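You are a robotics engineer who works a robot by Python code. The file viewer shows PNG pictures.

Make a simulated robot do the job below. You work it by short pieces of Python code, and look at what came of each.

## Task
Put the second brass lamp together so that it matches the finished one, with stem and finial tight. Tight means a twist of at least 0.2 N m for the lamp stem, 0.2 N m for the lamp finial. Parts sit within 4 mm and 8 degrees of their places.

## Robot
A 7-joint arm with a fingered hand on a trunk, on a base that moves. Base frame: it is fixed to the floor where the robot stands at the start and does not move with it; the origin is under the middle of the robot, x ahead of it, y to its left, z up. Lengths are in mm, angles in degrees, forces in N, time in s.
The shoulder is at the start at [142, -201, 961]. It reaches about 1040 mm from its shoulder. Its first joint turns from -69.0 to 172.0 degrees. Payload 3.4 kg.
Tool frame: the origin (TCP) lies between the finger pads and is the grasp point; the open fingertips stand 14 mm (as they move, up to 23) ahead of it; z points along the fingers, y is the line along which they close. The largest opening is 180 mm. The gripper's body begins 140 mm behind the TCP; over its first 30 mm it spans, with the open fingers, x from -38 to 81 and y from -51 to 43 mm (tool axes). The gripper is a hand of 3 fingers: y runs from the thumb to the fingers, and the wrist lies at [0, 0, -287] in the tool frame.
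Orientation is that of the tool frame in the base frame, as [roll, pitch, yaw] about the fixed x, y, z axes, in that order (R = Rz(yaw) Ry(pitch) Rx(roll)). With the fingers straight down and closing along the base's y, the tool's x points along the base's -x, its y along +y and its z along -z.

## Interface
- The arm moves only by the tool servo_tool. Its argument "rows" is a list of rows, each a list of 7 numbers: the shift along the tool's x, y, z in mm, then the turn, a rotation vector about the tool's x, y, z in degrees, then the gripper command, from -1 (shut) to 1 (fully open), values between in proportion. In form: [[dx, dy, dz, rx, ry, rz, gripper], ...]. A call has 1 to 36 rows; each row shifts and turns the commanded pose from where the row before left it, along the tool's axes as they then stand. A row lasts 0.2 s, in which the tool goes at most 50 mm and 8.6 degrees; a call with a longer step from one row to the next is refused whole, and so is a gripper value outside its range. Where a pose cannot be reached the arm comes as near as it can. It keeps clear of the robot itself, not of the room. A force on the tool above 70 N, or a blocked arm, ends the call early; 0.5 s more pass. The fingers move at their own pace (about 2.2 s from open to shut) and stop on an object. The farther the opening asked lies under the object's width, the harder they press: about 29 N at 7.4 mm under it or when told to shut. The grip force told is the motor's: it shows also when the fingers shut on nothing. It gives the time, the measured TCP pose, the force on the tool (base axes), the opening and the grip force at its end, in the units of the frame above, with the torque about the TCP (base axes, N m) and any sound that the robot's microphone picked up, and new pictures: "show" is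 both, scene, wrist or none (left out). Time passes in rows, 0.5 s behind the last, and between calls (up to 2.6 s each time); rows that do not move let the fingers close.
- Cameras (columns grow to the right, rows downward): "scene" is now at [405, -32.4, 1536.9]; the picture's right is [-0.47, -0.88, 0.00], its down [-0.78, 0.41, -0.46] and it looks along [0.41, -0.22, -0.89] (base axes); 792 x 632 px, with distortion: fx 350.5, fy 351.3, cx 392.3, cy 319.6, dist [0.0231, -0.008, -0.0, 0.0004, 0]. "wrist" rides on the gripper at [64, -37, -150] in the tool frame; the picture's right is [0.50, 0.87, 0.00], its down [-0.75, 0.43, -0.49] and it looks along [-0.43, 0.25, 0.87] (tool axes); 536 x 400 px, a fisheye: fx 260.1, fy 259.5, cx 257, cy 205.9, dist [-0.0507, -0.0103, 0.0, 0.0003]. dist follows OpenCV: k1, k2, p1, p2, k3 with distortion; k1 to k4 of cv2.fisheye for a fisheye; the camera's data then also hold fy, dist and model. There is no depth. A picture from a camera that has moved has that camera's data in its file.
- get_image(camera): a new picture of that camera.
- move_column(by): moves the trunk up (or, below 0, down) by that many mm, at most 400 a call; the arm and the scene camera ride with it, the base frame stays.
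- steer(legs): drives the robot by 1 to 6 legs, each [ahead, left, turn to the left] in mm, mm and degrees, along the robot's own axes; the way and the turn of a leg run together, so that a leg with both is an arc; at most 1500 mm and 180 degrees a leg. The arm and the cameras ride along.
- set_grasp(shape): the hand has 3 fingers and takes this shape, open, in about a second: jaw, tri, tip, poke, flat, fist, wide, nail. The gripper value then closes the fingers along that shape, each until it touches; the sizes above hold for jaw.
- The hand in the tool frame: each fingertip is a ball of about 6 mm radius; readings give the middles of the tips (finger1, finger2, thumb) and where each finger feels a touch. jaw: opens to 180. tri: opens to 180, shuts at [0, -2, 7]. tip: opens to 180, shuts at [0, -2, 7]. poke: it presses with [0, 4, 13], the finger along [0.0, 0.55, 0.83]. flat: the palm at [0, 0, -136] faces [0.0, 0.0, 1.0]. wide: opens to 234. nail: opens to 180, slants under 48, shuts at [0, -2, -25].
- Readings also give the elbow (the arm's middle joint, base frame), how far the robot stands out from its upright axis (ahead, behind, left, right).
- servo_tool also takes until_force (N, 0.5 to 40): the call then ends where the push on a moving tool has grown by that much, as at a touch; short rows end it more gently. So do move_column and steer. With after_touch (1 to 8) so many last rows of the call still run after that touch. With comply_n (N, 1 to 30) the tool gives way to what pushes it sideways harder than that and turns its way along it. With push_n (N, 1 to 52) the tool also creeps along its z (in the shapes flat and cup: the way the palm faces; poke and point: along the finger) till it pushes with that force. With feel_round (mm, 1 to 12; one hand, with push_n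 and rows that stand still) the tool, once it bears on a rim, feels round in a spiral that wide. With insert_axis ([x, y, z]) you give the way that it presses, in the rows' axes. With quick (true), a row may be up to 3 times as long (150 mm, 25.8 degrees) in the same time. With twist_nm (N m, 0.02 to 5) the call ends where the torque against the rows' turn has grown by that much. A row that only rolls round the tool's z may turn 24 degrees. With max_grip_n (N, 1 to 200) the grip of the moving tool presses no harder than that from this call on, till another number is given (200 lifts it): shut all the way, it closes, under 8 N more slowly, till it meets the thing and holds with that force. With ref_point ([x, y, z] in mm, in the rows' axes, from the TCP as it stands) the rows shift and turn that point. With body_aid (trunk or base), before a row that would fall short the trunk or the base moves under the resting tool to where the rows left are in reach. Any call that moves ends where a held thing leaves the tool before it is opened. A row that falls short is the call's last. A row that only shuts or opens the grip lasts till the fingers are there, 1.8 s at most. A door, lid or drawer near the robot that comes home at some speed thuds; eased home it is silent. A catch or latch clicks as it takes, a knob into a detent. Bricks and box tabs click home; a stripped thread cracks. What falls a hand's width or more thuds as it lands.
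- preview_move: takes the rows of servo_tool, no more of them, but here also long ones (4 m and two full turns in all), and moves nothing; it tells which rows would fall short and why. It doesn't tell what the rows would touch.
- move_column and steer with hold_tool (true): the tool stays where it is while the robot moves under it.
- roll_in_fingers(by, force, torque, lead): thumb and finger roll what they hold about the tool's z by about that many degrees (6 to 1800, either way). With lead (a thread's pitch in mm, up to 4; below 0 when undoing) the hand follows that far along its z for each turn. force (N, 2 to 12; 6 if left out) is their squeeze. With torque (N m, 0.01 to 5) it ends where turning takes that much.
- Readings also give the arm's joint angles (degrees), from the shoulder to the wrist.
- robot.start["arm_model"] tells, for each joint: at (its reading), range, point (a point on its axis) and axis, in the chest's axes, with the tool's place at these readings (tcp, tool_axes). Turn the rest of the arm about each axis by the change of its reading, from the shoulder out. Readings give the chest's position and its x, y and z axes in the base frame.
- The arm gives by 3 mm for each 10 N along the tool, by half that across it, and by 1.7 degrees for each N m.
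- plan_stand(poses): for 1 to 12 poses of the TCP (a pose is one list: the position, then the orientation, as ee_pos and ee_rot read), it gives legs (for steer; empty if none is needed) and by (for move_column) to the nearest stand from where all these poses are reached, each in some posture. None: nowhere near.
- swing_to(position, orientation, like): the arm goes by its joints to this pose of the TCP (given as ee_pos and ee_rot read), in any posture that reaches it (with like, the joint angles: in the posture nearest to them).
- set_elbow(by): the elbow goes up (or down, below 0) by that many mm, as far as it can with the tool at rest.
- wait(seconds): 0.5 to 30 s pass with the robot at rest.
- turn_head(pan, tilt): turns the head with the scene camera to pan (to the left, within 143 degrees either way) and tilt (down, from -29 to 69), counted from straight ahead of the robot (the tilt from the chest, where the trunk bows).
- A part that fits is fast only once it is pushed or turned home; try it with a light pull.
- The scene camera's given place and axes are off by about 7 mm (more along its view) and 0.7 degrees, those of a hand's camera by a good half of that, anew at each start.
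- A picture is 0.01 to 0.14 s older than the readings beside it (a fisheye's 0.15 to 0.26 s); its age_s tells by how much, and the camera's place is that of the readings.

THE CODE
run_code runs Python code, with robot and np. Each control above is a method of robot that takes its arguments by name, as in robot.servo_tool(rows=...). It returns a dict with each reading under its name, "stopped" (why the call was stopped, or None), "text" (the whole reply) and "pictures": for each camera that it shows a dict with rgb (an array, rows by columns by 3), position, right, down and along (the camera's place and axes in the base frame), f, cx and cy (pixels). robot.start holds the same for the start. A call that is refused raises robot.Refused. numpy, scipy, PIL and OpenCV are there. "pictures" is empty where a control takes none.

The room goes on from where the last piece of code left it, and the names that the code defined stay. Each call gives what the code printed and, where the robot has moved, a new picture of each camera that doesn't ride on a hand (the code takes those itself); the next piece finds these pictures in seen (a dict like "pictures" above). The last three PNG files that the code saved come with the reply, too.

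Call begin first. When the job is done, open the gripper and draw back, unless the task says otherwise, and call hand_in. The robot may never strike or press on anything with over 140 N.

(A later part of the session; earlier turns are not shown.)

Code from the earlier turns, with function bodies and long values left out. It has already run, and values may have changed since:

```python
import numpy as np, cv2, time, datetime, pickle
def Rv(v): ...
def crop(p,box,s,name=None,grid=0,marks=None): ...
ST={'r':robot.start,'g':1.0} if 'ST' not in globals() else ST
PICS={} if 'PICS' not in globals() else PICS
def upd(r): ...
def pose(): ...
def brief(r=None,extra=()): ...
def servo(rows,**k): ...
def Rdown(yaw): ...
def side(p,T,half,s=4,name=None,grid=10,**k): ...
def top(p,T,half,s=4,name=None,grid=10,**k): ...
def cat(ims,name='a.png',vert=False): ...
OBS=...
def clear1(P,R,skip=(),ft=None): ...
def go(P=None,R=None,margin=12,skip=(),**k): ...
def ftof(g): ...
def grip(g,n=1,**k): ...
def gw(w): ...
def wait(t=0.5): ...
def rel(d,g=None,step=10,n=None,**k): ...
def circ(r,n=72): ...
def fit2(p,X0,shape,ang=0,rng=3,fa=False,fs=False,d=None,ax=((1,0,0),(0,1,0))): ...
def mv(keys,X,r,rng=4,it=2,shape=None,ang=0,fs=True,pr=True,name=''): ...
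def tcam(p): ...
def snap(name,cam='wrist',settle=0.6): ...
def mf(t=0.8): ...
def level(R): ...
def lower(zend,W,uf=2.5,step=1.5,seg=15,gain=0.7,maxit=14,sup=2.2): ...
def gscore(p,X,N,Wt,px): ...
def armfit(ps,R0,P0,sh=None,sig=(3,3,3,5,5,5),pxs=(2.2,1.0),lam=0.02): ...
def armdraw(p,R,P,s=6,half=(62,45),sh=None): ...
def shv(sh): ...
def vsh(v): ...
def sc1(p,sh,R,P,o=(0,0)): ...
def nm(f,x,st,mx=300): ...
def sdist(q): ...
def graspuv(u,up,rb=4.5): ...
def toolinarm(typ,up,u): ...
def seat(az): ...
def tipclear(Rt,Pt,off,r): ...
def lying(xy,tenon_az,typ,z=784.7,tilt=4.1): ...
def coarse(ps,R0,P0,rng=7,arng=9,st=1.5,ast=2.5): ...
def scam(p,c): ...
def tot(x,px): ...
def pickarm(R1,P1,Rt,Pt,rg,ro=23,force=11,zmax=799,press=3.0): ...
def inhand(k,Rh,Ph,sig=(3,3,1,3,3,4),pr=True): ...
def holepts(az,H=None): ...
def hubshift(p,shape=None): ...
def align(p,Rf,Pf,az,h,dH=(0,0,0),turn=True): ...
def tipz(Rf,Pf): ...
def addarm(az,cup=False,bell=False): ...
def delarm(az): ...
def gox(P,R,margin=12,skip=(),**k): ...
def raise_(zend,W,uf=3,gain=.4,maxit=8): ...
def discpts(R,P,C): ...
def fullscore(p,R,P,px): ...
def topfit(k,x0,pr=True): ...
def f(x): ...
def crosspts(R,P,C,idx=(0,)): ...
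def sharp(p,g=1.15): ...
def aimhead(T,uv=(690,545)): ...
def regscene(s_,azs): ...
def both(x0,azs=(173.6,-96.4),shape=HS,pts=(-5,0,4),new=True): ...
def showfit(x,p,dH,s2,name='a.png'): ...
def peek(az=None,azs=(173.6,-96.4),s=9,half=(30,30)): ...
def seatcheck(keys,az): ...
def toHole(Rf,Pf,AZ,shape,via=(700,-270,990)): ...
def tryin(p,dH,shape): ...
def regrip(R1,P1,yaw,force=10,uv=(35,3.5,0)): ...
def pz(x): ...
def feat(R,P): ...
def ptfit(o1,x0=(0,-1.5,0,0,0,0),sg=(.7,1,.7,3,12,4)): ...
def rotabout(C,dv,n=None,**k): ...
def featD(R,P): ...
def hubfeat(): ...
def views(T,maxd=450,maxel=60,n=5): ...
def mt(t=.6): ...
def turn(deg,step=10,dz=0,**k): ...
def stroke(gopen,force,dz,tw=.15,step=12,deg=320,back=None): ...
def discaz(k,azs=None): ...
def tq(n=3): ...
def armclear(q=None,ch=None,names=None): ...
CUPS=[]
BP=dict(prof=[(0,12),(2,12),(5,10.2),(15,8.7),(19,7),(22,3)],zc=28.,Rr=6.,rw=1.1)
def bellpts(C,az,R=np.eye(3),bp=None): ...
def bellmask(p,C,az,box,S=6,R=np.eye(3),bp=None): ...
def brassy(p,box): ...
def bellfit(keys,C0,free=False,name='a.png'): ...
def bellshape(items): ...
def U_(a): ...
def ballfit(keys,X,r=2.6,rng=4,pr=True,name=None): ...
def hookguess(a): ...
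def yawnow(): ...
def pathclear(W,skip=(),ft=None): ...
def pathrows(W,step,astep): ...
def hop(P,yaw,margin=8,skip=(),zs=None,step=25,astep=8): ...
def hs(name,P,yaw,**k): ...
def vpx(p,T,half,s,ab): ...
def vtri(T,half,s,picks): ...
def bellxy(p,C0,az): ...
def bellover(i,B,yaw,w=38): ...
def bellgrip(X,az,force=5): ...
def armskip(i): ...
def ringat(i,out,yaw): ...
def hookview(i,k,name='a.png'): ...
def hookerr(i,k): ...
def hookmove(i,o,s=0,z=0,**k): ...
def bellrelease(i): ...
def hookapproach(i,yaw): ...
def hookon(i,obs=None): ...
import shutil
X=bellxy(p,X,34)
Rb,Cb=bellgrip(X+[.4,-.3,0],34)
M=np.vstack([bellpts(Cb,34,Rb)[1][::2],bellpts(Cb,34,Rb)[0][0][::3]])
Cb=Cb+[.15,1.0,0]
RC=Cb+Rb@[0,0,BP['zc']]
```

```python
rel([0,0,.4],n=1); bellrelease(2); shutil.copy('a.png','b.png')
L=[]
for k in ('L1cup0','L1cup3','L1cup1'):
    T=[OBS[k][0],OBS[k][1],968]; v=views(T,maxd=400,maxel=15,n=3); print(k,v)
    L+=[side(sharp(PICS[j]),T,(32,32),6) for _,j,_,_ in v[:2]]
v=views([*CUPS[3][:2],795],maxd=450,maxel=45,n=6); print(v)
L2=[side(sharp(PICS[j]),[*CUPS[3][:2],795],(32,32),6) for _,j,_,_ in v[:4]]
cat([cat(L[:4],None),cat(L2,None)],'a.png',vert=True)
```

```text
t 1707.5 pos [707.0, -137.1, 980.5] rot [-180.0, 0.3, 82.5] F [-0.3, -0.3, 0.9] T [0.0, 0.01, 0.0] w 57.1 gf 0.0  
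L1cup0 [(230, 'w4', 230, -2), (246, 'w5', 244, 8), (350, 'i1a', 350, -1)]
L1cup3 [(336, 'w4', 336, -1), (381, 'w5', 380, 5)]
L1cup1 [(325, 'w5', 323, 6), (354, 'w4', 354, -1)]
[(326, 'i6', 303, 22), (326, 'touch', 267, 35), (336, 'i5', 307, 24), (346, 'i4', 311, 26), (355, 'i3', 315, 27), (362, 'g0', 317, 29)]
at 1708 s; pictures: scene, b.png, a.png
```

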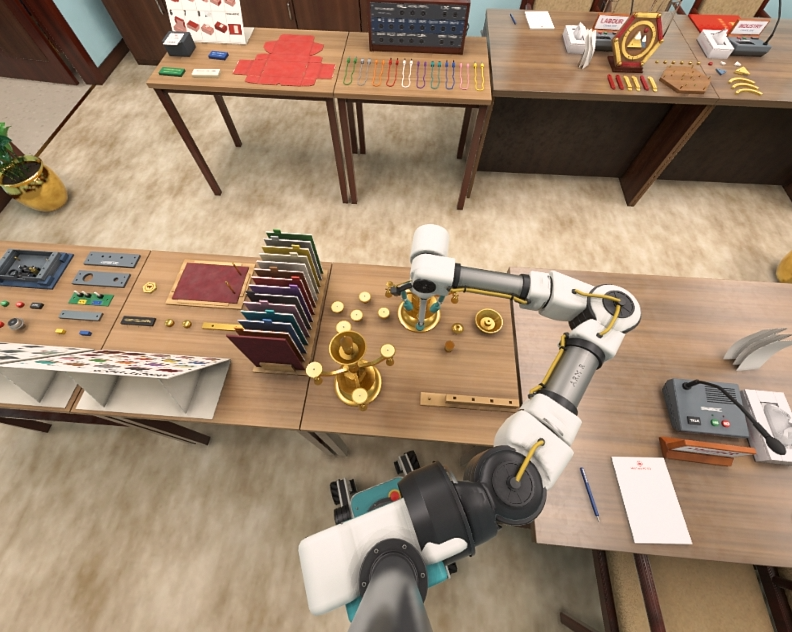

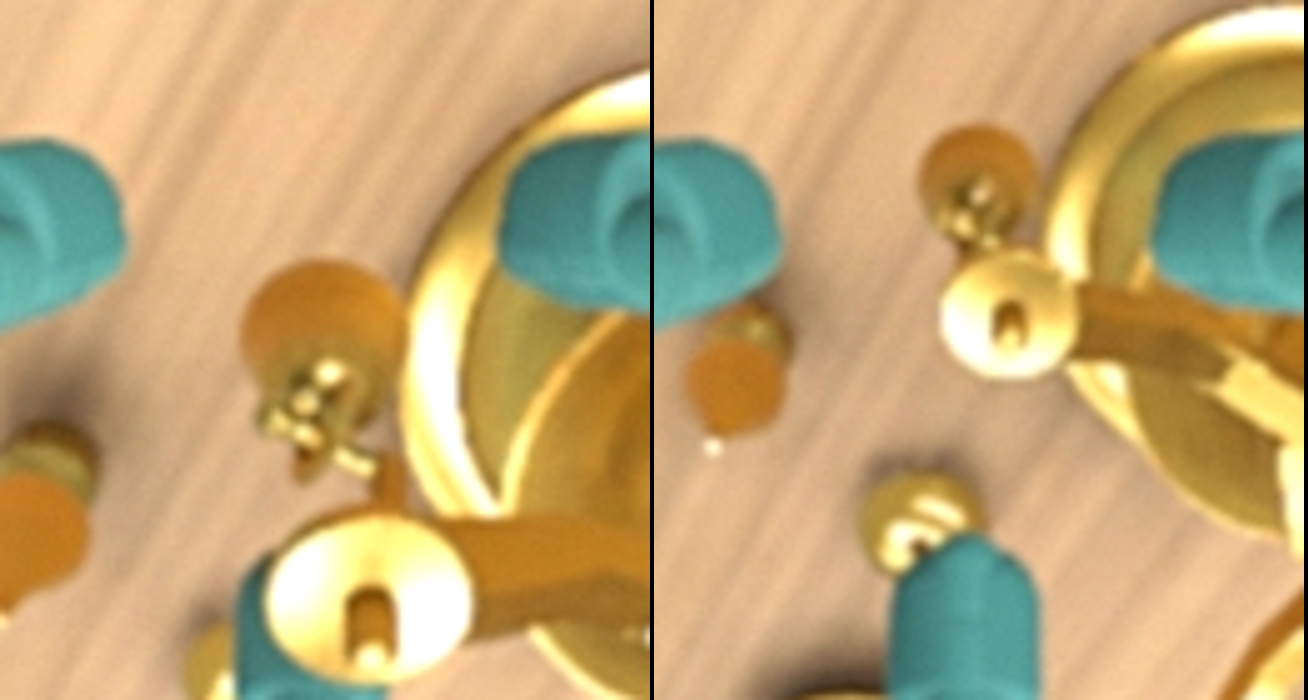

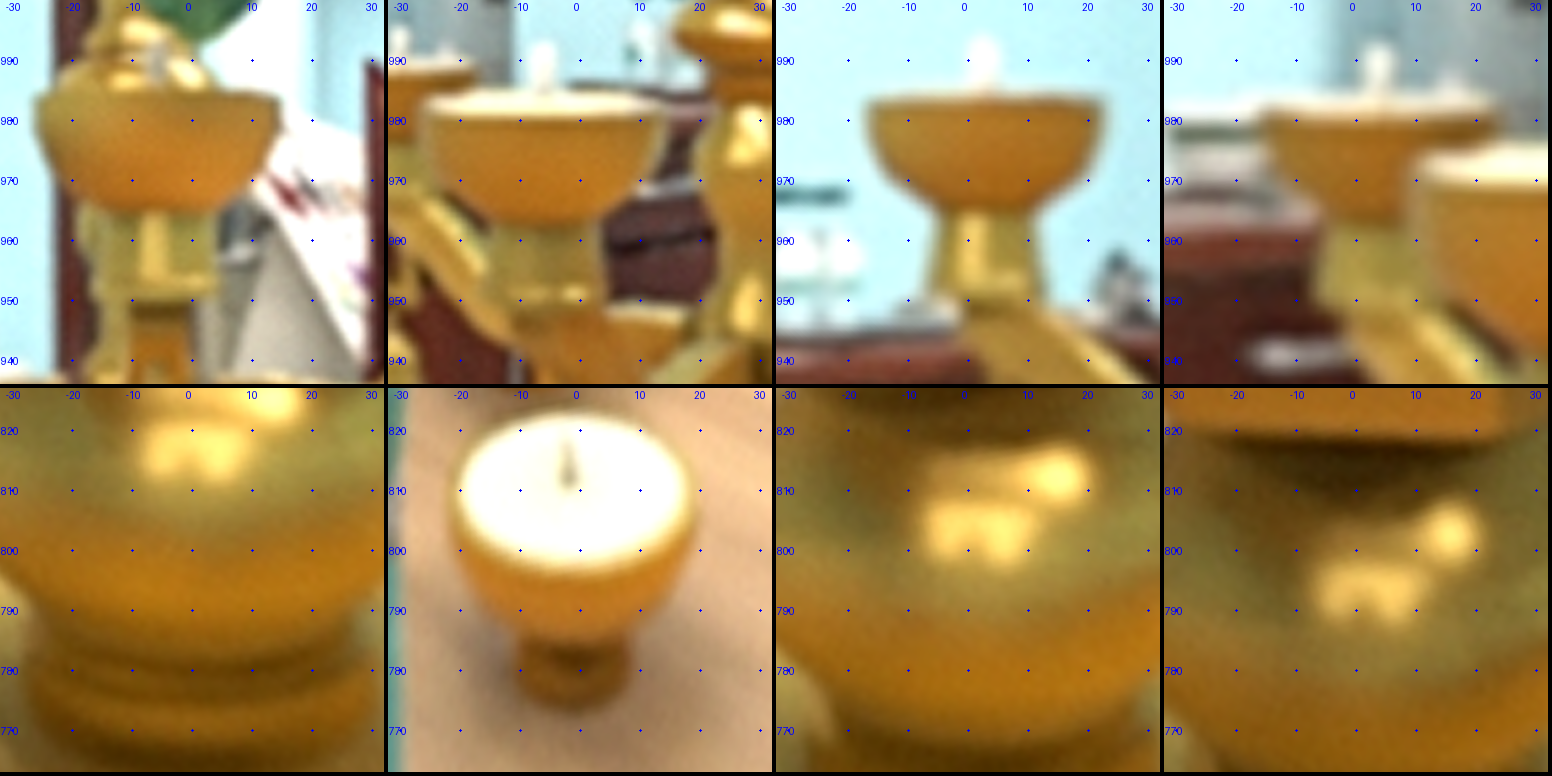

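```python
grip(gw(70),2)
hs('s1',[715,-310,880],56); hs('s2',[720,-320,870],176)
hs('s3',[725,-300,880],296); print(ST['r']['joint angles'],armclear())
E=mv(['s1','s2','s3'],[751.7,-278.6,792],20,rng=4,name='equator')
Tp=mv(['s1','s2','s3'],[751.7,-278.6,807],4.3,rng=4,name='hole')
cat([cat([top(sharp(PICS[k]),Tp,(26,26),7,marks=np.vstack([Tp+np.c_[circ(4.3,12)[0],np.zeros(12)],E+np.c_[circ(20,24)[0],np.zeros(24)]])) for k in ('s1','s2','s3')],None),cat([side(sharp(PICS[j]),[*E[:2],795],(26,26),7) for _,j,_,_ in views(E,maxd=400,maxel=45,n=4)],None)],'a.png',vert=True)
print(views(E,maxd=400,maxel=45,n=4))
```

```text
Traceback (most recent call last):
  File "code212", line 3, in <module>
    hs('s3',[725,-300,880],296); print(ST['r']['joint angles'],armclear())
    ~~^^^^^^^^^^^^^^^^^^^^^^^^^
Exception: no way [(None, (2.4, 'arm-97_8')), (900, (2.4, 'arm-97_8')), (990, (2.4, 'arm-97_8')), (1015, (2.4, 'arm-97_8')), (1040, (2.4, 'arm-97_8')), (1110, (2.4, 'arm-97_8')), (1160, (2.4, 'arm-97_8'))]
at 1718 s; pictures: scene
```

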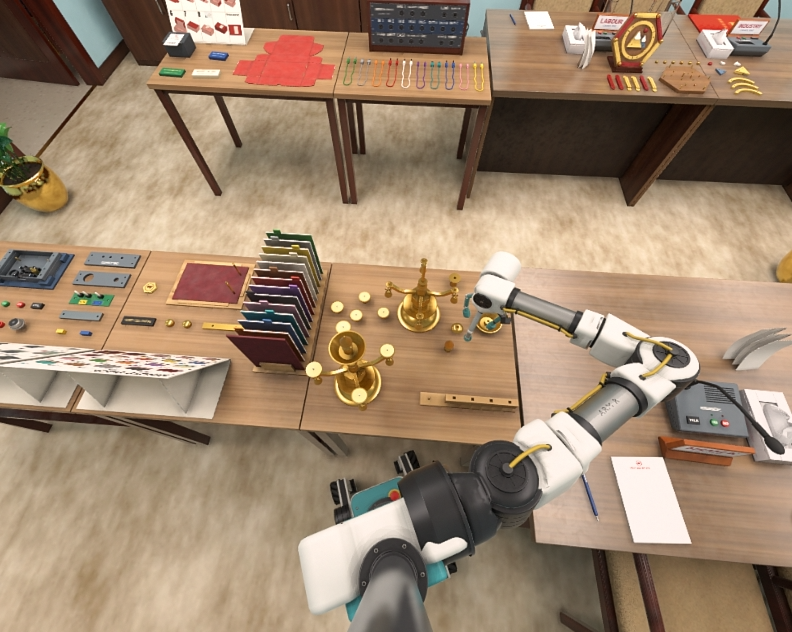

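```python
hs('s3',[735,-320,870],116); print(ST['r']['joint angles'],armclear(),ST['r']['elbow'])
E=mv(['s1','s2','s3'],[751.7,-278.6,792],20,rng=4,name='equator')
Tp=mv(['s1','s2','s3'],[751.7,-278.6,807],4.3,rng=4,name='hole')
V=views(E,maxd=400,maxel=45,n=4); print(V)
cat([cat([top(sharp(PICS[k]),Tp,(26,26),7,marks=np.vstack([Tp+np.c_[circ(4.3,12)[0],np.zeros(12)],E+np.c_[circ(20,24)[0],np.zeros(24)]])) for k in ('s1','s2','s3')],None),cat([side(sharp(PICS[j]),[*E[:2],795],(26,26),7) for _,j,_,_ in V],None)],'a.png',vert=True)
```

```text
[76.5, 80.9, -86.9, 116.1, 82.1, -80.5, 27.9] (142.0, 'L2rod') [445.1, -537.2, 1230.6]
equator [ 746.33 -274.88  788.01] err [2.3, 3.6, 1.7] r [20.3, 21.0, 19.8]
hole [ 748.23 -278.05  800.68] err [1.2, 1.0, 2.1] r [3.8, 3.5, 3.0]
[(444, 'n1', 334, 41)]
at 1721 s; pictures: scene, a.png
```

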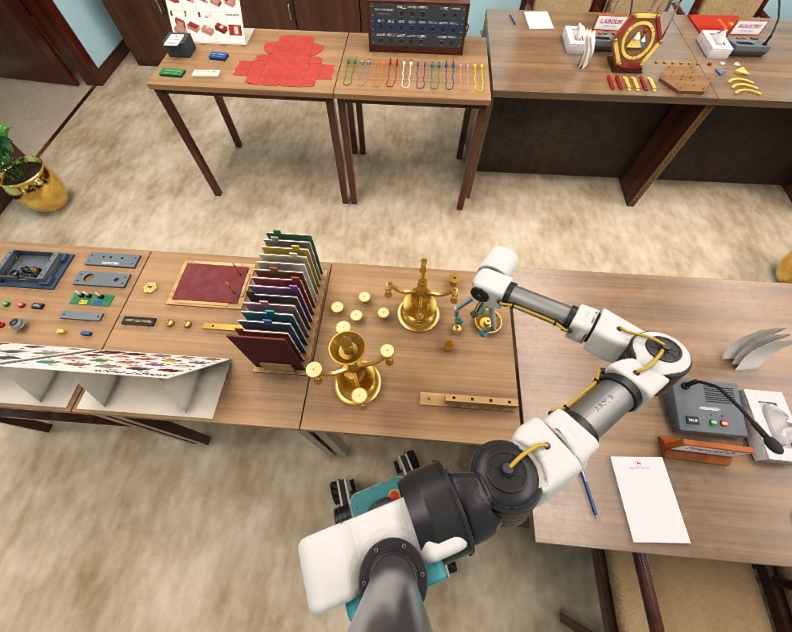

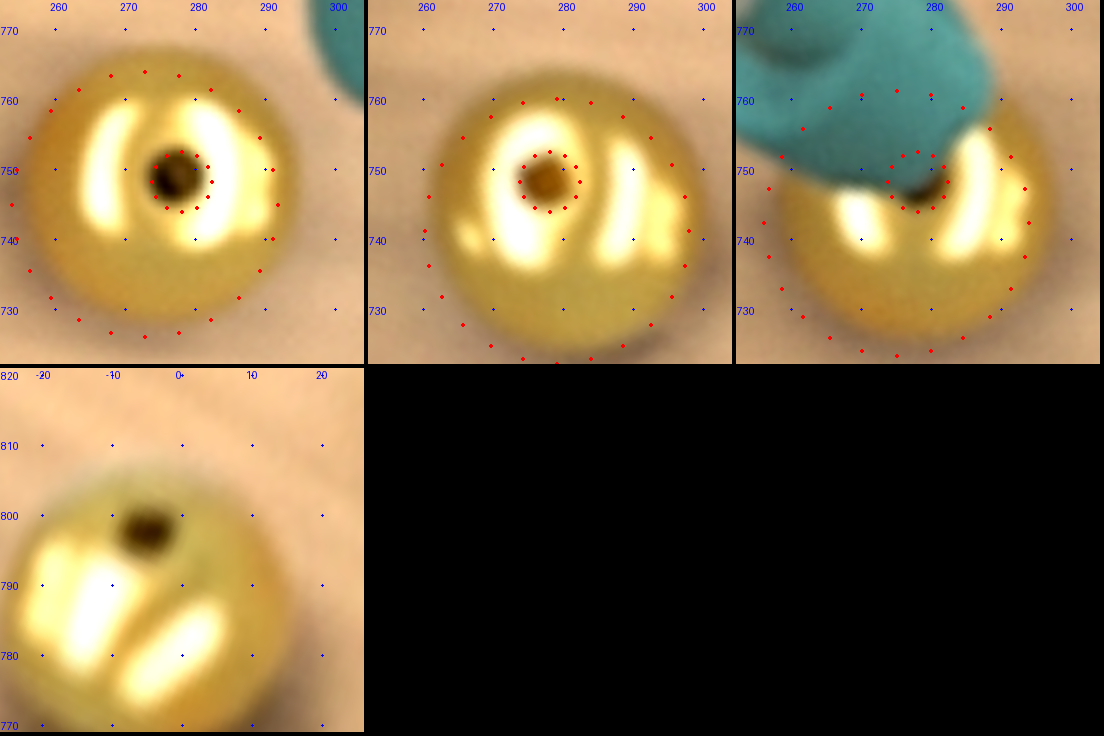

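```python
BL=np.array([748.8,-277.2,791.]); OBS['ball']=(*BL[:2],21,770,803)
for yaw in (106,116,126,236):
  for t in (0,3):
    Rg=Rv(np.cross([0,0,1],U_(206))*t)@Rdown(yaw); Pg=BL+[0,0,-.7]-Rg@[0,0,7]
    print(yaw,t,[clear1(Pg+[0,0,h],Rg,skip=('ball',),ft=ftof(gw(54))) for h in (0,15,30)])
```

```text
106 0 [(2.5, 'arm-97_8'), (6.0, 'arm-97_8'), (13.2, 'arm-97_8')]
106 3 [(11.1, 'L2foot'), (14.3, 'L2foot'), (14.3, 'L2foot')]
116 0 [(2.5, 'arm-97_8'), (6.0, 'arm-97_8'), (13.2, 'arm-97_8')]
116 3 [(11.4, 'arm-97_8'), (14.4, 'arm-97_8'), (17.3, 'L2foot')]
126 0 [(2.5, 'arm-97_8'), (6.0, 'arm-97_8'), (13.2, 'arm-97_8')]
126 3 [(11.4, 'arm-97_8'), (14.4, 'arm-97_8'), (20.6, 'arm-97_8')]
236 0 [(2.5, 'arm-97_8'), (6.0, 'arm-97_8'), (13.2, 'arm-97_8')]
236 3 [(11.4, 'arm-97_8'), (14.4, 'arm-97_8'), (17.3, 'L2foot')]
at 1721 s; pictures: none, as the robot has not moved
```

```python
Rg=Rv(np.cross([0,0,1],U_(206))*2.5)@Rdown(120); Pg=BL+[0,0,-.7]-Rg@[0,0,7]
grip(gw(54),2); go(Pg+[0,0,32],Rg,quiet=True,step=10,margin=8,skip=('ball',))
def ballxy(p):
    A=fit2(p,[*BL[:2],801],circ(3.8),rng=3)[0]; B=fit2(p,BL,circ(20.3),rng=3)[0]; print('hole',A,'rim',B); return A,B
p=snap('t'); P,R=p['tcp']; A,B=ballxy(p); d=np.r_[A[:2],790.3]-Rg@[0,0,7]-P; print(d)
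rel([*d[:2],0],n=1); r=rel([0,0,d[2]],step=3,until_force=2.2); brief(extra=('touch',))
p=snap('g0'); P,R=p['tcp']; A,B=ballxy(p); print('in tool',R.T@(np.r_[A[:2],791]-P),R.T@(B-P))
cat([crop(sharp(PICS[k]),(190,110,330,240),4.5,marks=np.vstack([A+np.c_[circ(3.8,8)[0],np.zeros(8)],B+np.c_[circ(20.3,24)[0],np.zeros(24)]])) for k in ('t','g0')],'a.png')
```

```text
hole [ 749.12 -277.5   801.  ] rim [ 749.31 -277.31  791.  ]
[  0.29   0.64 -32.35]
t 1727.3 pos [749.4, -277.5, 796.3] rot [177.5, 0.6, 120.0] F [0.0, -1.0, -0.5] T [-0.02, 0.02, 0.0] w 53.6 gf 0.0   ('touch', None)
hole [ 748.67 -277.3   801.  ] rim [ 748.75 -277.15  791.  ]
in tool [ 0.6  -0.69  5.35] [ 0.68 -0.55  5.36]
at 1728 s; pictures: scene, a.png
```

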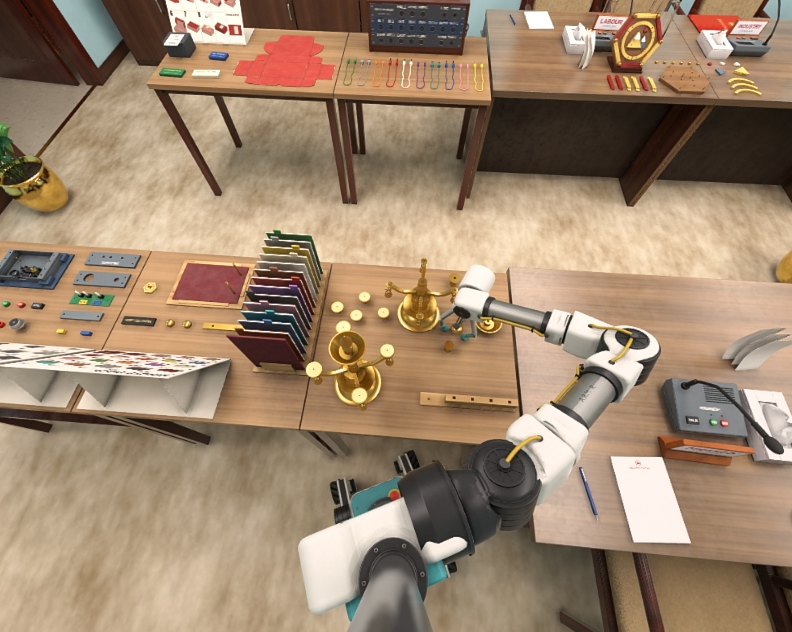

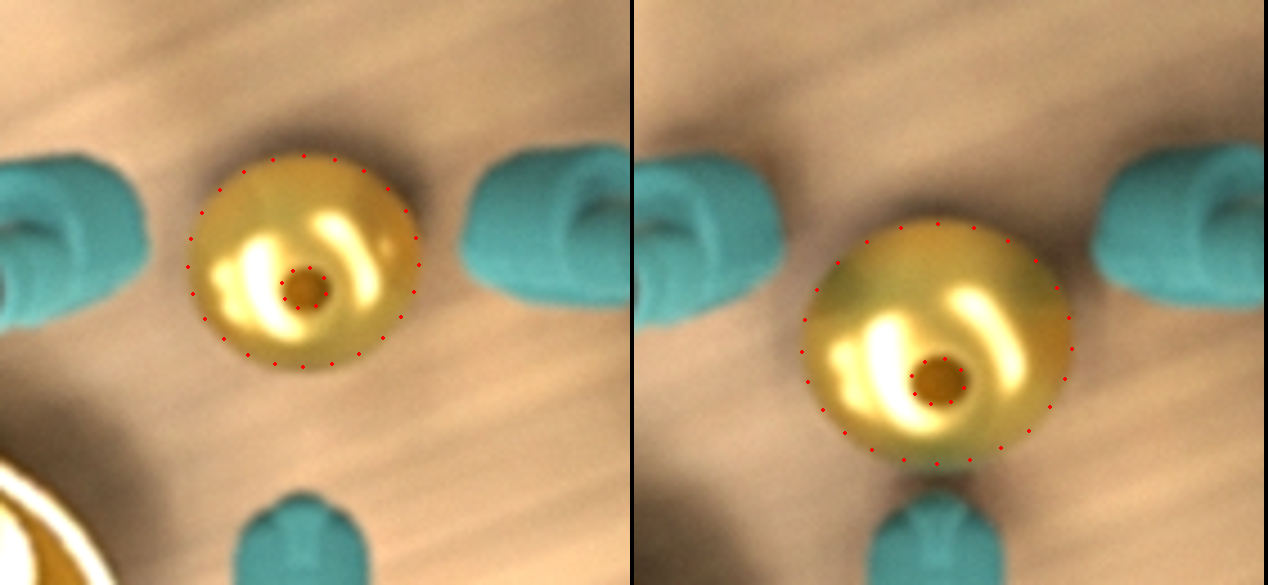

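```python
servo([[.5,-.5,-.6,0,0,0,gw(48)]]*1); grip(-1,1,max_grip_n=6); grip(-1,4); grip(-1,3,max_grip_n=9); brief(extra=('touch','fingertips','mean force'))
p=snap('g1',settle=0); P1,R1=p['tcp']; Rpick=R1.copy(); zb=P1[2]-780
rel([-3,-2,40],step=5); p=snap('g2'); brief(extra=('touch',)); print(mf(.6),zb)
def ballhand(k):
    q=tcam(PICS[k]); ax=(Rpick.T@[1,0,0],Rpick.T@[0,1,0]); up=Rpick.T@[0,0,1]
    A=fit2(q,np.array([0,0,zb])+up*21,circ(3.8),rng=4,ax=ax)[0]; B=fit2(q,np.array([0,0,zb])+up*11,circ(20.3),rng=4,ax=ax)[0]; print(k,'hole',A,'rim',B); return A,B
for k in ('g1','g2'): A,B=ballhand(k)
cat([crop(sharp(PICS[k]),(190,110,330,240),4.5) for k in ('g1','g2')],'a.png')
```

```text
t 1731.9 pos [749.1, -276.6, 797.7] rot [177.4, 0.6, 120.0] F [0.1, 0.6, 0.8] T [0.0, 0.01, 0.0] w 36.9 gf 6.7   ('touch', [[16.4, 12.0, 6.8], [-17.3, 10.5, 8.7], [-1.3, -19.5, 5.4]]) ('fingertips', [[22.0, 13.1, 7.2], [-20.8, 11.3, 7.2], [-0.4, -22.9, 6.9]]) ('mean force', [-0.32, 0.06, 0.09])
t 1734.7 pos [745.2, -280.1, 838.0] rot [177.5, 0.6, 119.9] F [-0.3, 0.3, -1.5] T [0.02, 0.01, -0.02] w 36.3 gf 9.3   ('touch', [[17.7, 11.1, 7.9], [-17.8, 10.2, 7.6], [-0.3, -17.1, 5.4]])
[-0.04 -0.17 -1.11] 17.609480726531274
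g1 hole [-0.12  1.23 -3.36] rim [0.5  0.5  6.61]
g2 hole [ 0.17  1.93 -3.33] rim [-0.11  0.65  6.63]
at 1735 s; pictures: scene, a.png
```

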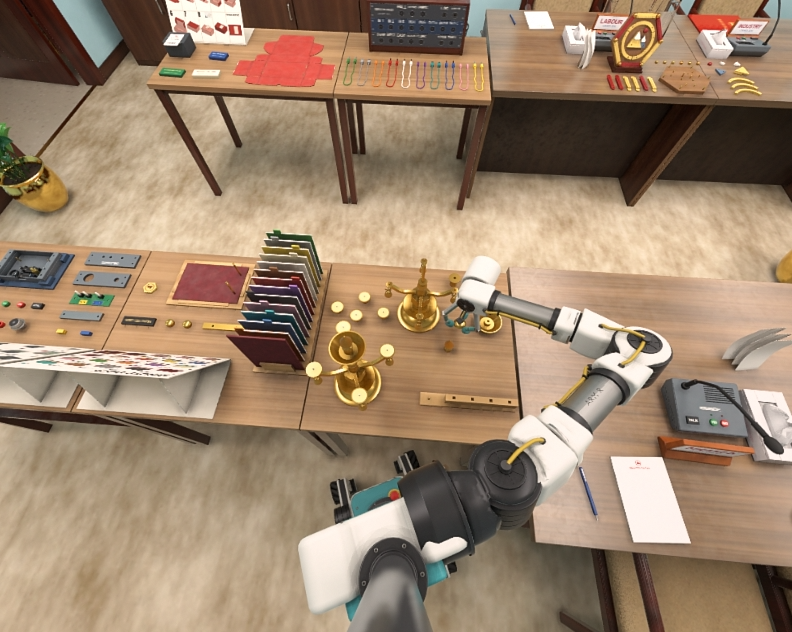

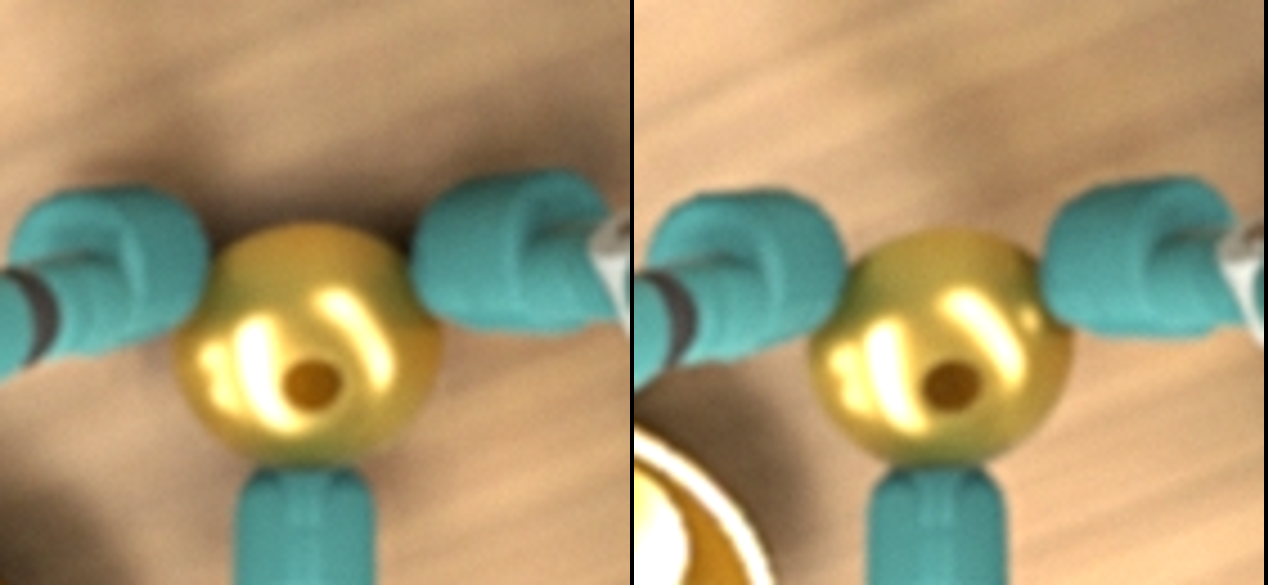

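```python
del OBS['ball']
go([722,-305,825],Rdown(86),quiet=True,step=10,astep=5,margin=8); print(clear1([722,-305,797],Rdown(86),ft=ftof(gw(54))))
p=snap('g3'); ballhand('g3')
r=rel([0,0,-18],step=4); r=rel([0,0,-14],step=.8,until_force=2); brief(extra=('touch',))
grip(gw(46),2); grip(gw(54),1); p=snap('g0',settle=1); P,R=p['tcp']; BL=np.r_[P[:2],791]; A,B=ballxy(p); print(P,R.T@(B-P))
cat([crop(sharp(PICS[k]),(190,110,330,240),4.5) for k in ('g3','g0')],'a.png')
```

```text
Traceback (most recent call last):
  File "code217", line 2, in <module>
    go([722,-305,825],Rdown(86),quiet=True,step=10,astep=5,margin=8); print(clear1([722,-305,797],Rdown(86),ft=ftof(gw(54))))
    ~~^^^^^^^^^^^^^^^^^^^^^^^^^^^^^^^^^^^^^^^^^^^^^^^^^^^^^^^^^^^^^^
Exception: too close (7.3, 'bowl')
at 1735 s; pictures: none, as the robot has not moved
```

```python
print(OBS['bowl'],OBS['finial'])
L=[(clear1([x,y,797],Rdown(a),ft=ftof(gw(54))),x,y,a) for x in (680,695,710,725) for y in (-325,-315,-305) for a in (86,100,120,140)]
print(sorted(L,reverse=True)[:6])
_,x,y,a=max(L); 
go([x,y,850],Rdown(a),quiet=True,step=10,astep=5,margin=8)
p=snap('g3'); ballhand('g3')
r=rel([0,0,-42],step=6); r=rel([0,0,-15],step=.8,until_force=2); brief(extra=('touch',))
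grip(gw(46),2); grip(gw(54),1); p=snap('g0',settle=1); P,R=p['tcp']; BL=np.r_[P[:2],791]; A,B=ballxy(p); print(P,R.T@(B-P))
cat([crop(sharp(PICS[k]),(190,110,330,240),4.5) for k in ('g3','g0')],'a.png')
```

```text
(770, -384, 45, 770, 808) (672, -245, 16, 770, 845)
[((17.6, 'finial'), 680, -315, 86), ((16.7, 'bowl'), 680, -325, 86), ((12.4, 'bowl'), 695, -305, 86), ((10.8, 'bowl'), 680, -325, 100), ((10.5, 'finial'), 680, -305, 86), ((9.2, 'bowl'), 695, -305, 100)]
g3 hole [ 0.24  2.06 -3.32] rim [-0.13  0.57  6.62]
t 1743.5 pos [681.3, -315.9, 799.1] rot [-179.7, -0.4, 86.0] F [0.0, -0.8, -0.4] T [-0.04, 0.02, 0.0] w 36.6 gf 9.2 STOP: stopped in row 14: the force on the tool changed by as much as was asked; the commanded pose now lies on the row's line, as far along as the tool got ('touch', [[17.4, 10.9, 8.2], [-16.6, 9.9, 8.2], [-0.2, -18.2, 5.7]])
hole [ 680.6  -314.91  801.  ] rim [ 680.55 -314.94  791.  ]
[ 680.83 -314.85  799.43] [-0.17 -0.24  8.43]
at 1746 s; pictures: scene, a.png
```

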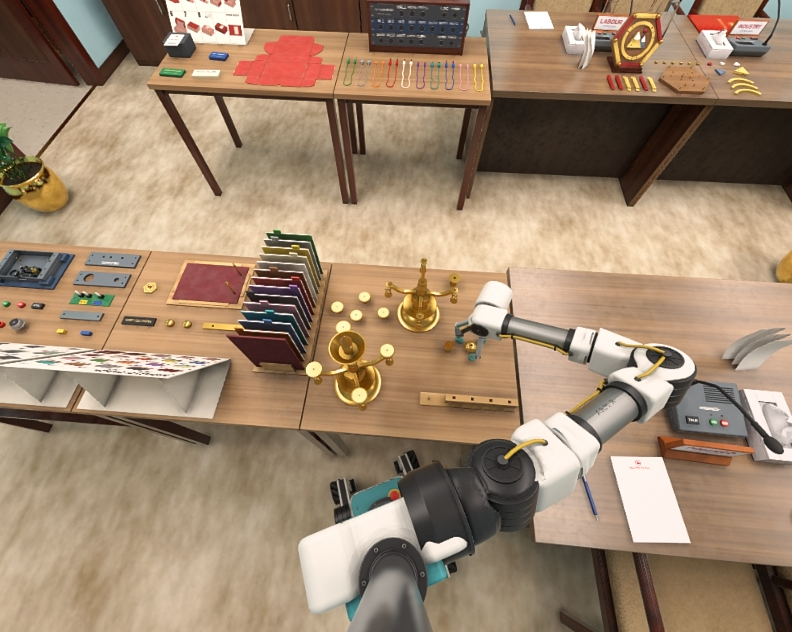

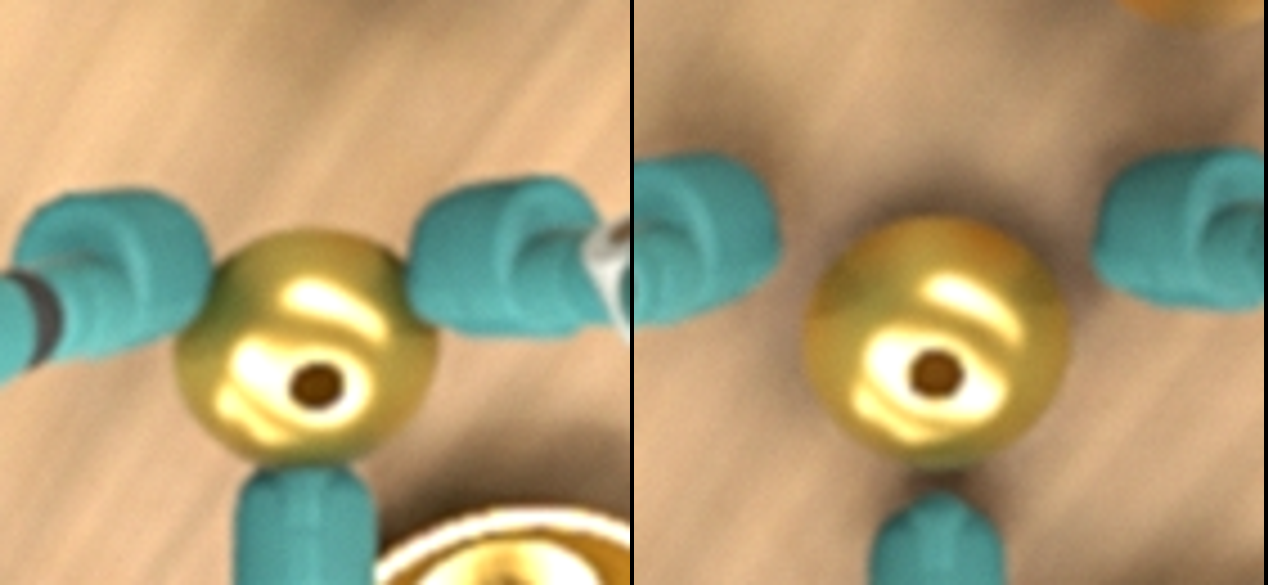

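```python
level(Rdown(86)); servo([[-.2,-.2,2.0,0,0,0,gw(48)]]); grip(-1,1,max_grip_n=6); grip(-1,5); brief(extra=('touch','fingertips','mean force'))
p=snap('g1',settle=0); P1,R1=p['tcp']; Rpick=R1.copy(); zb=P1[2]-780
rel([0,0,70],step=6); p=snap('g2'); brief(extra=('touch',)); print(mf(.6),zb)
for k in ('g1','g2'): A,B=ballhand(k)
hop([813.6,-150.7,1150],86,zs=[1150]); snap('k0'); A,B=ballhand('k0'); print(ST['r']['joint angles'])
hop([813.6,-150.7,1150],266); snap('k1'); A,B=ballhand('k1')
cat([crop(sharp(PICS[k]),(200,80,320,240),4.5) for k in ('k0','k1')],'a.png')
cat([top(sharp(PICS[k]),[813.6,-150.7,1073],(15,15),14,grid=5) for k in ('k0','k1')],'b.png')
```

```text
t 1750.0 pos [680.7, -314.2, 797.1] rot [179.8, 0.1, 86.0] F [0.0, -0.1, -0.5] T [-0.02, 0.02, 0.01] w 36.5 gf 4.8   ('touch', [[17.2, 10.8, 6.6], [-18.1, 9.3, 5.3], [-1.2, -19.8, 6.1]]) ('fingertips', [[21.3, 12.5, 7.6], [-21.3, 12.0, 6.6], [-0.4, -24.4, 6.7]]) ('mean force', [0.02, 0.08, -0.14])
t 1753.5 pos [680.3, -314.9, 867.2] rot [179.8, 0.1, 86.0] F [0.0, 0.0, -0.8] T [0.02, -0.02, 0.01] w 36.7 gf 6.1   ('touch', [[17.4, 11.4, 5.6], [-17.5, 9.5, 6.1], [-1.0, -19.5, 6.3]])
[ 0.11  0.02 -1.53] 17.347707843833405
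g1 hole [-0.65  0.16 -3.65] rim [-0.73  0.2   6.35]
g2 hole [-0.79  0.33 -3.65] rim [-0.96  0.17  6.35]
k0 hole [-1.65  0.89 -3.65] rim [-1.56  0.73  6.35]
[93.9, 50.7, -66.2, 95.8, 94.1, -115.4, 68.5]
k1 hole [-1.98  1.51 -3.64] rim [-1.76  1.43  6.35]
at 1766 s; pictures: scene, a.png, b.png
```

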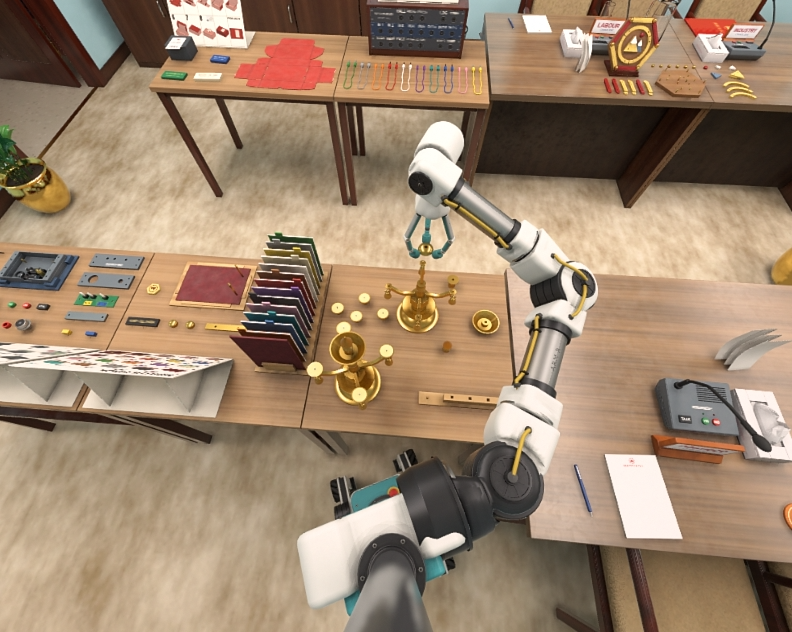

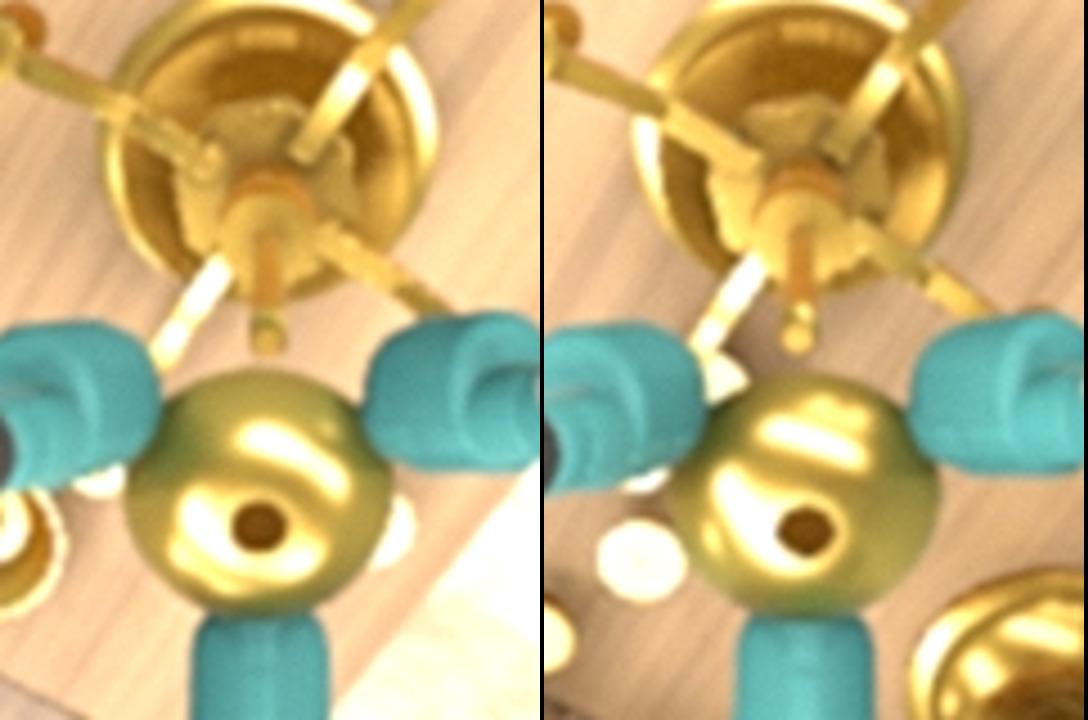

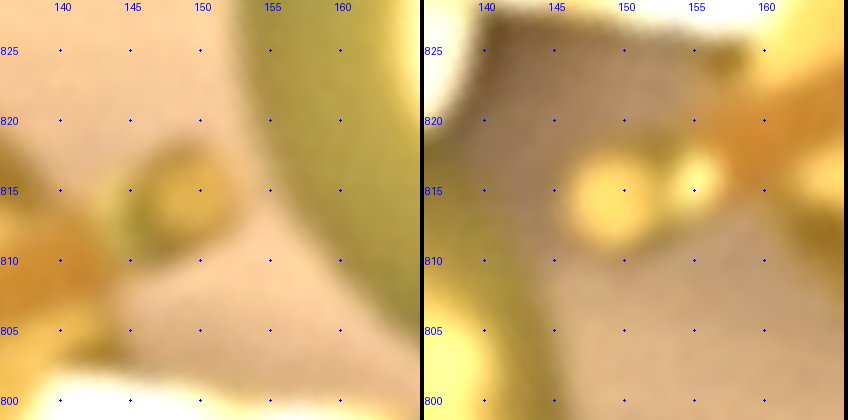

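```python
ROD=np.array([814.5,-149.3,1073])
T=[];Ft=[]
for i in range(5): r=wait(.5); T.append(r['touch'])
T=np.mean(T,0); print(T, ST['r']['fingertips'],[PICS[k]['ft'] for k in ('g1','g2','k0')])
def cc(T):
    A=2*(T[1:,:2]-T[0,:2]); b=(T[1:,:2]**2).sum(1)-(T[0,:2]**2).sum(); c=np.linalg.solve(A,b); return c,np.linalg.norm(T[0,:2]-c)
print(cc(T),cc(np.array(ST['r']['fingertips'])))
for k in ('g1','g2','k0','k1'):
    q=tcam(PICS[k]); print(k,fit2(q,[0,0,6.35],circ(20.3),rng=3,fs=True)[:3])
```

```text
[[ 15.84  12.02   5.02]
 [-17.92  11.22   5.66]
 [ -0.96 -18.66   5.  ]] [[19.7, 12.9, 6.2], [-20.9, 12.9, 7.2], [0.1, -22.7, 5.1]] [[[21.3, 12.5, 7.6], [-21.3, 12.0, 6.6], [-0.4, -24.4, 6.7]], [[21.3, 12.5, 7.6], [-21.3, 12.0, 6.6], [-0.4, -24.4, 6.7]], [[20.4, 12.2, 7.5], [-20.9, 12.9, 7.2], [-0.1, -23.1, 6.6]]]
(array([-0.79,  1.19]), np.float64(19.848887050269905)) (array([-0.6 ,  0.88]), np.float64(23.591286353635205))
g1 (array([-0.78,  0.21,  6.35]), np.float64(0.0), np.float64(0.3433871896493604))
g2 (array([-1.  ,  0.38,  6.35]), np.float64(0.0), np.float64(0.46547728196049976))
k0 (array([-1.66,  0.8 ,  6.35]), np.float64(0.0), np.float64(0.5066434909090595))
k1 (array([-2.05,  1.23,  6.35]), np.float64(0.0), np.float64(0.6278878675286876))
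at 1769 s; pictures: scene
```

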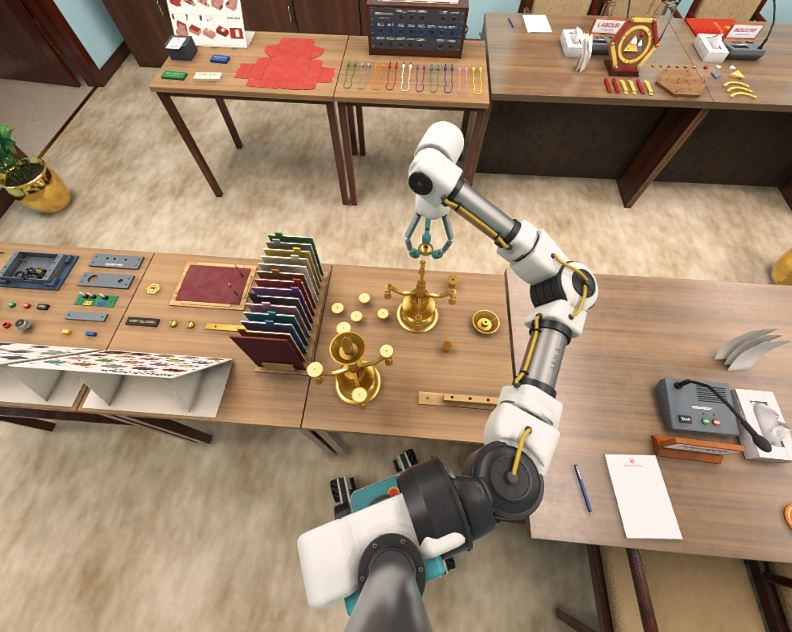

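```python
def lineup(Hh,T,z,k=None):
    P,R=PICS[k]['tcp'] if k else pose(); d=np.array(T)-(P+R@Hh); rel([d[0],d[1],z-P[2]],step=6)
Hh=np.array([-.9,1.0,15.6]); lineup(Hh,ROD,1095,'k1'); p=snap('k2'); P,R=p['tcp']; e=P+R@Hh-ROD; print(e)
rel([-e[0]*.6,-e[1]*.6,0],n=1); W=mf(.8); print(W)
r=rel([0,0,-16],step=.8,until_force=1.8); brief(); print(mf(.6)-W)
p=snap('k3',settle=0); cat([crop(sharp(PICS[k]),(200,120,320,240),4.5) for k in ('k2','k3')],'a.png')
```

```text
[0.   0.68 6.09]
[-0.11 -0.18 -1.44]
t 1777.6 pos [815.0, -151.5, 1079.0] rot [-180.0, 0.3, -94.4] F [-0.5, 0.1, -1.8] T [0.01, 0.03, -0.02] w 36.9 gf 6.6  
[0.28 0.33 0.04]
at 1778 s; pictures: scene, a.png
```

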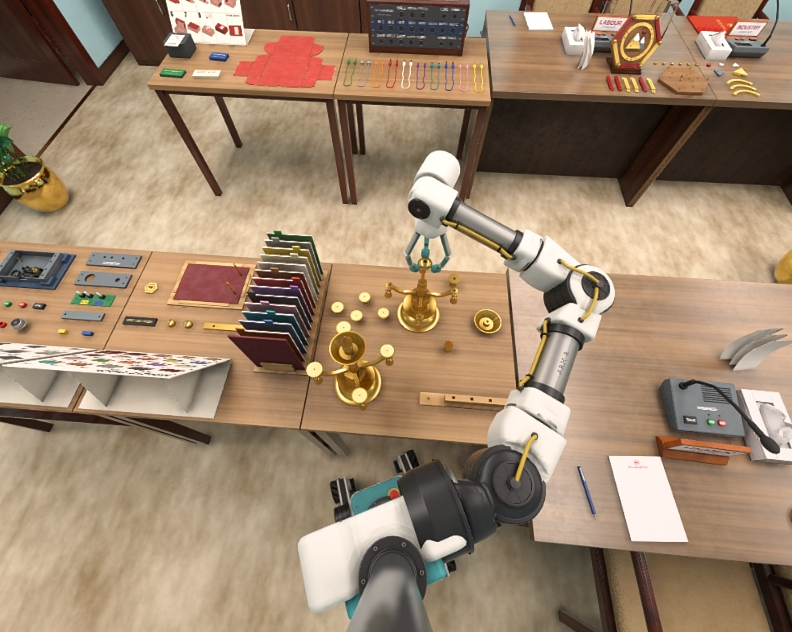

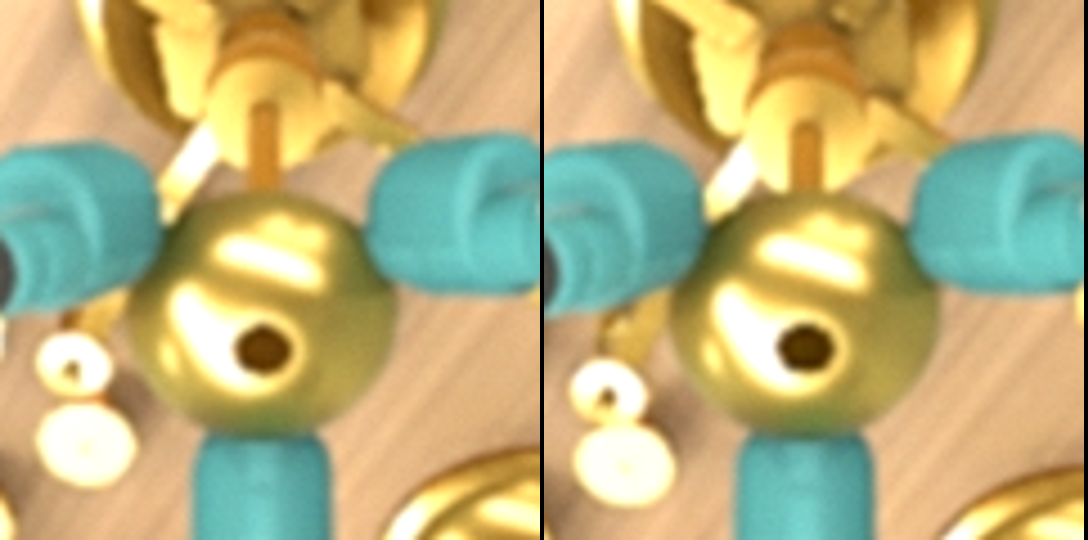

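```python
print(lower(992,W,uf=2.2,step=1.5,seg=18,gain=.5,maxit=10,sup=1.5)); brief(extra=('touch',))
p=snap('k4',settle=0); crop(sharp(p),(130,40,390,330),3,'a.png')
```

```text
z 1060.1 xy [ 815.7 -150.5] dF [ 0.75 -0.49  0.48] w 36.9 
  z 1042.0 xy [ 816.7 -151.8] dF [ 0.63  0.37 -0.1 ] w 36.6 
  z 1024.9 xy [ 817.2 -150.8] dF [-1.27  0.05  0.41] w 36.6 
  z 1006.7 xy [ 815.5 -150.7] dF [ 0.12 -0.1  -0.02] w 36.2 
  z 993.7 xy [ 815.  -151.3] dF [-0.54 -0.87 -0.09] w 35.9 stop
  z 992.5 xy [ 814.9 -151.3] dF [-0.38  0.02  2.14] w 35.5 
borne
t 1798.5 pos [814.9, -151.3, 992.5] rot [-180.0, 0.3, -94.4] F [-0.6, -0.2, 0.9] T [0.0, 0.01, 0.01] w 35.5 gf 6.7   ('touch', [[15.1, 10.3, 5.0], [-17.1, 8.9, 5.3], [-0.9, -18.1, 4.9]])
at 1799 s; pictures: scene, a.png
```

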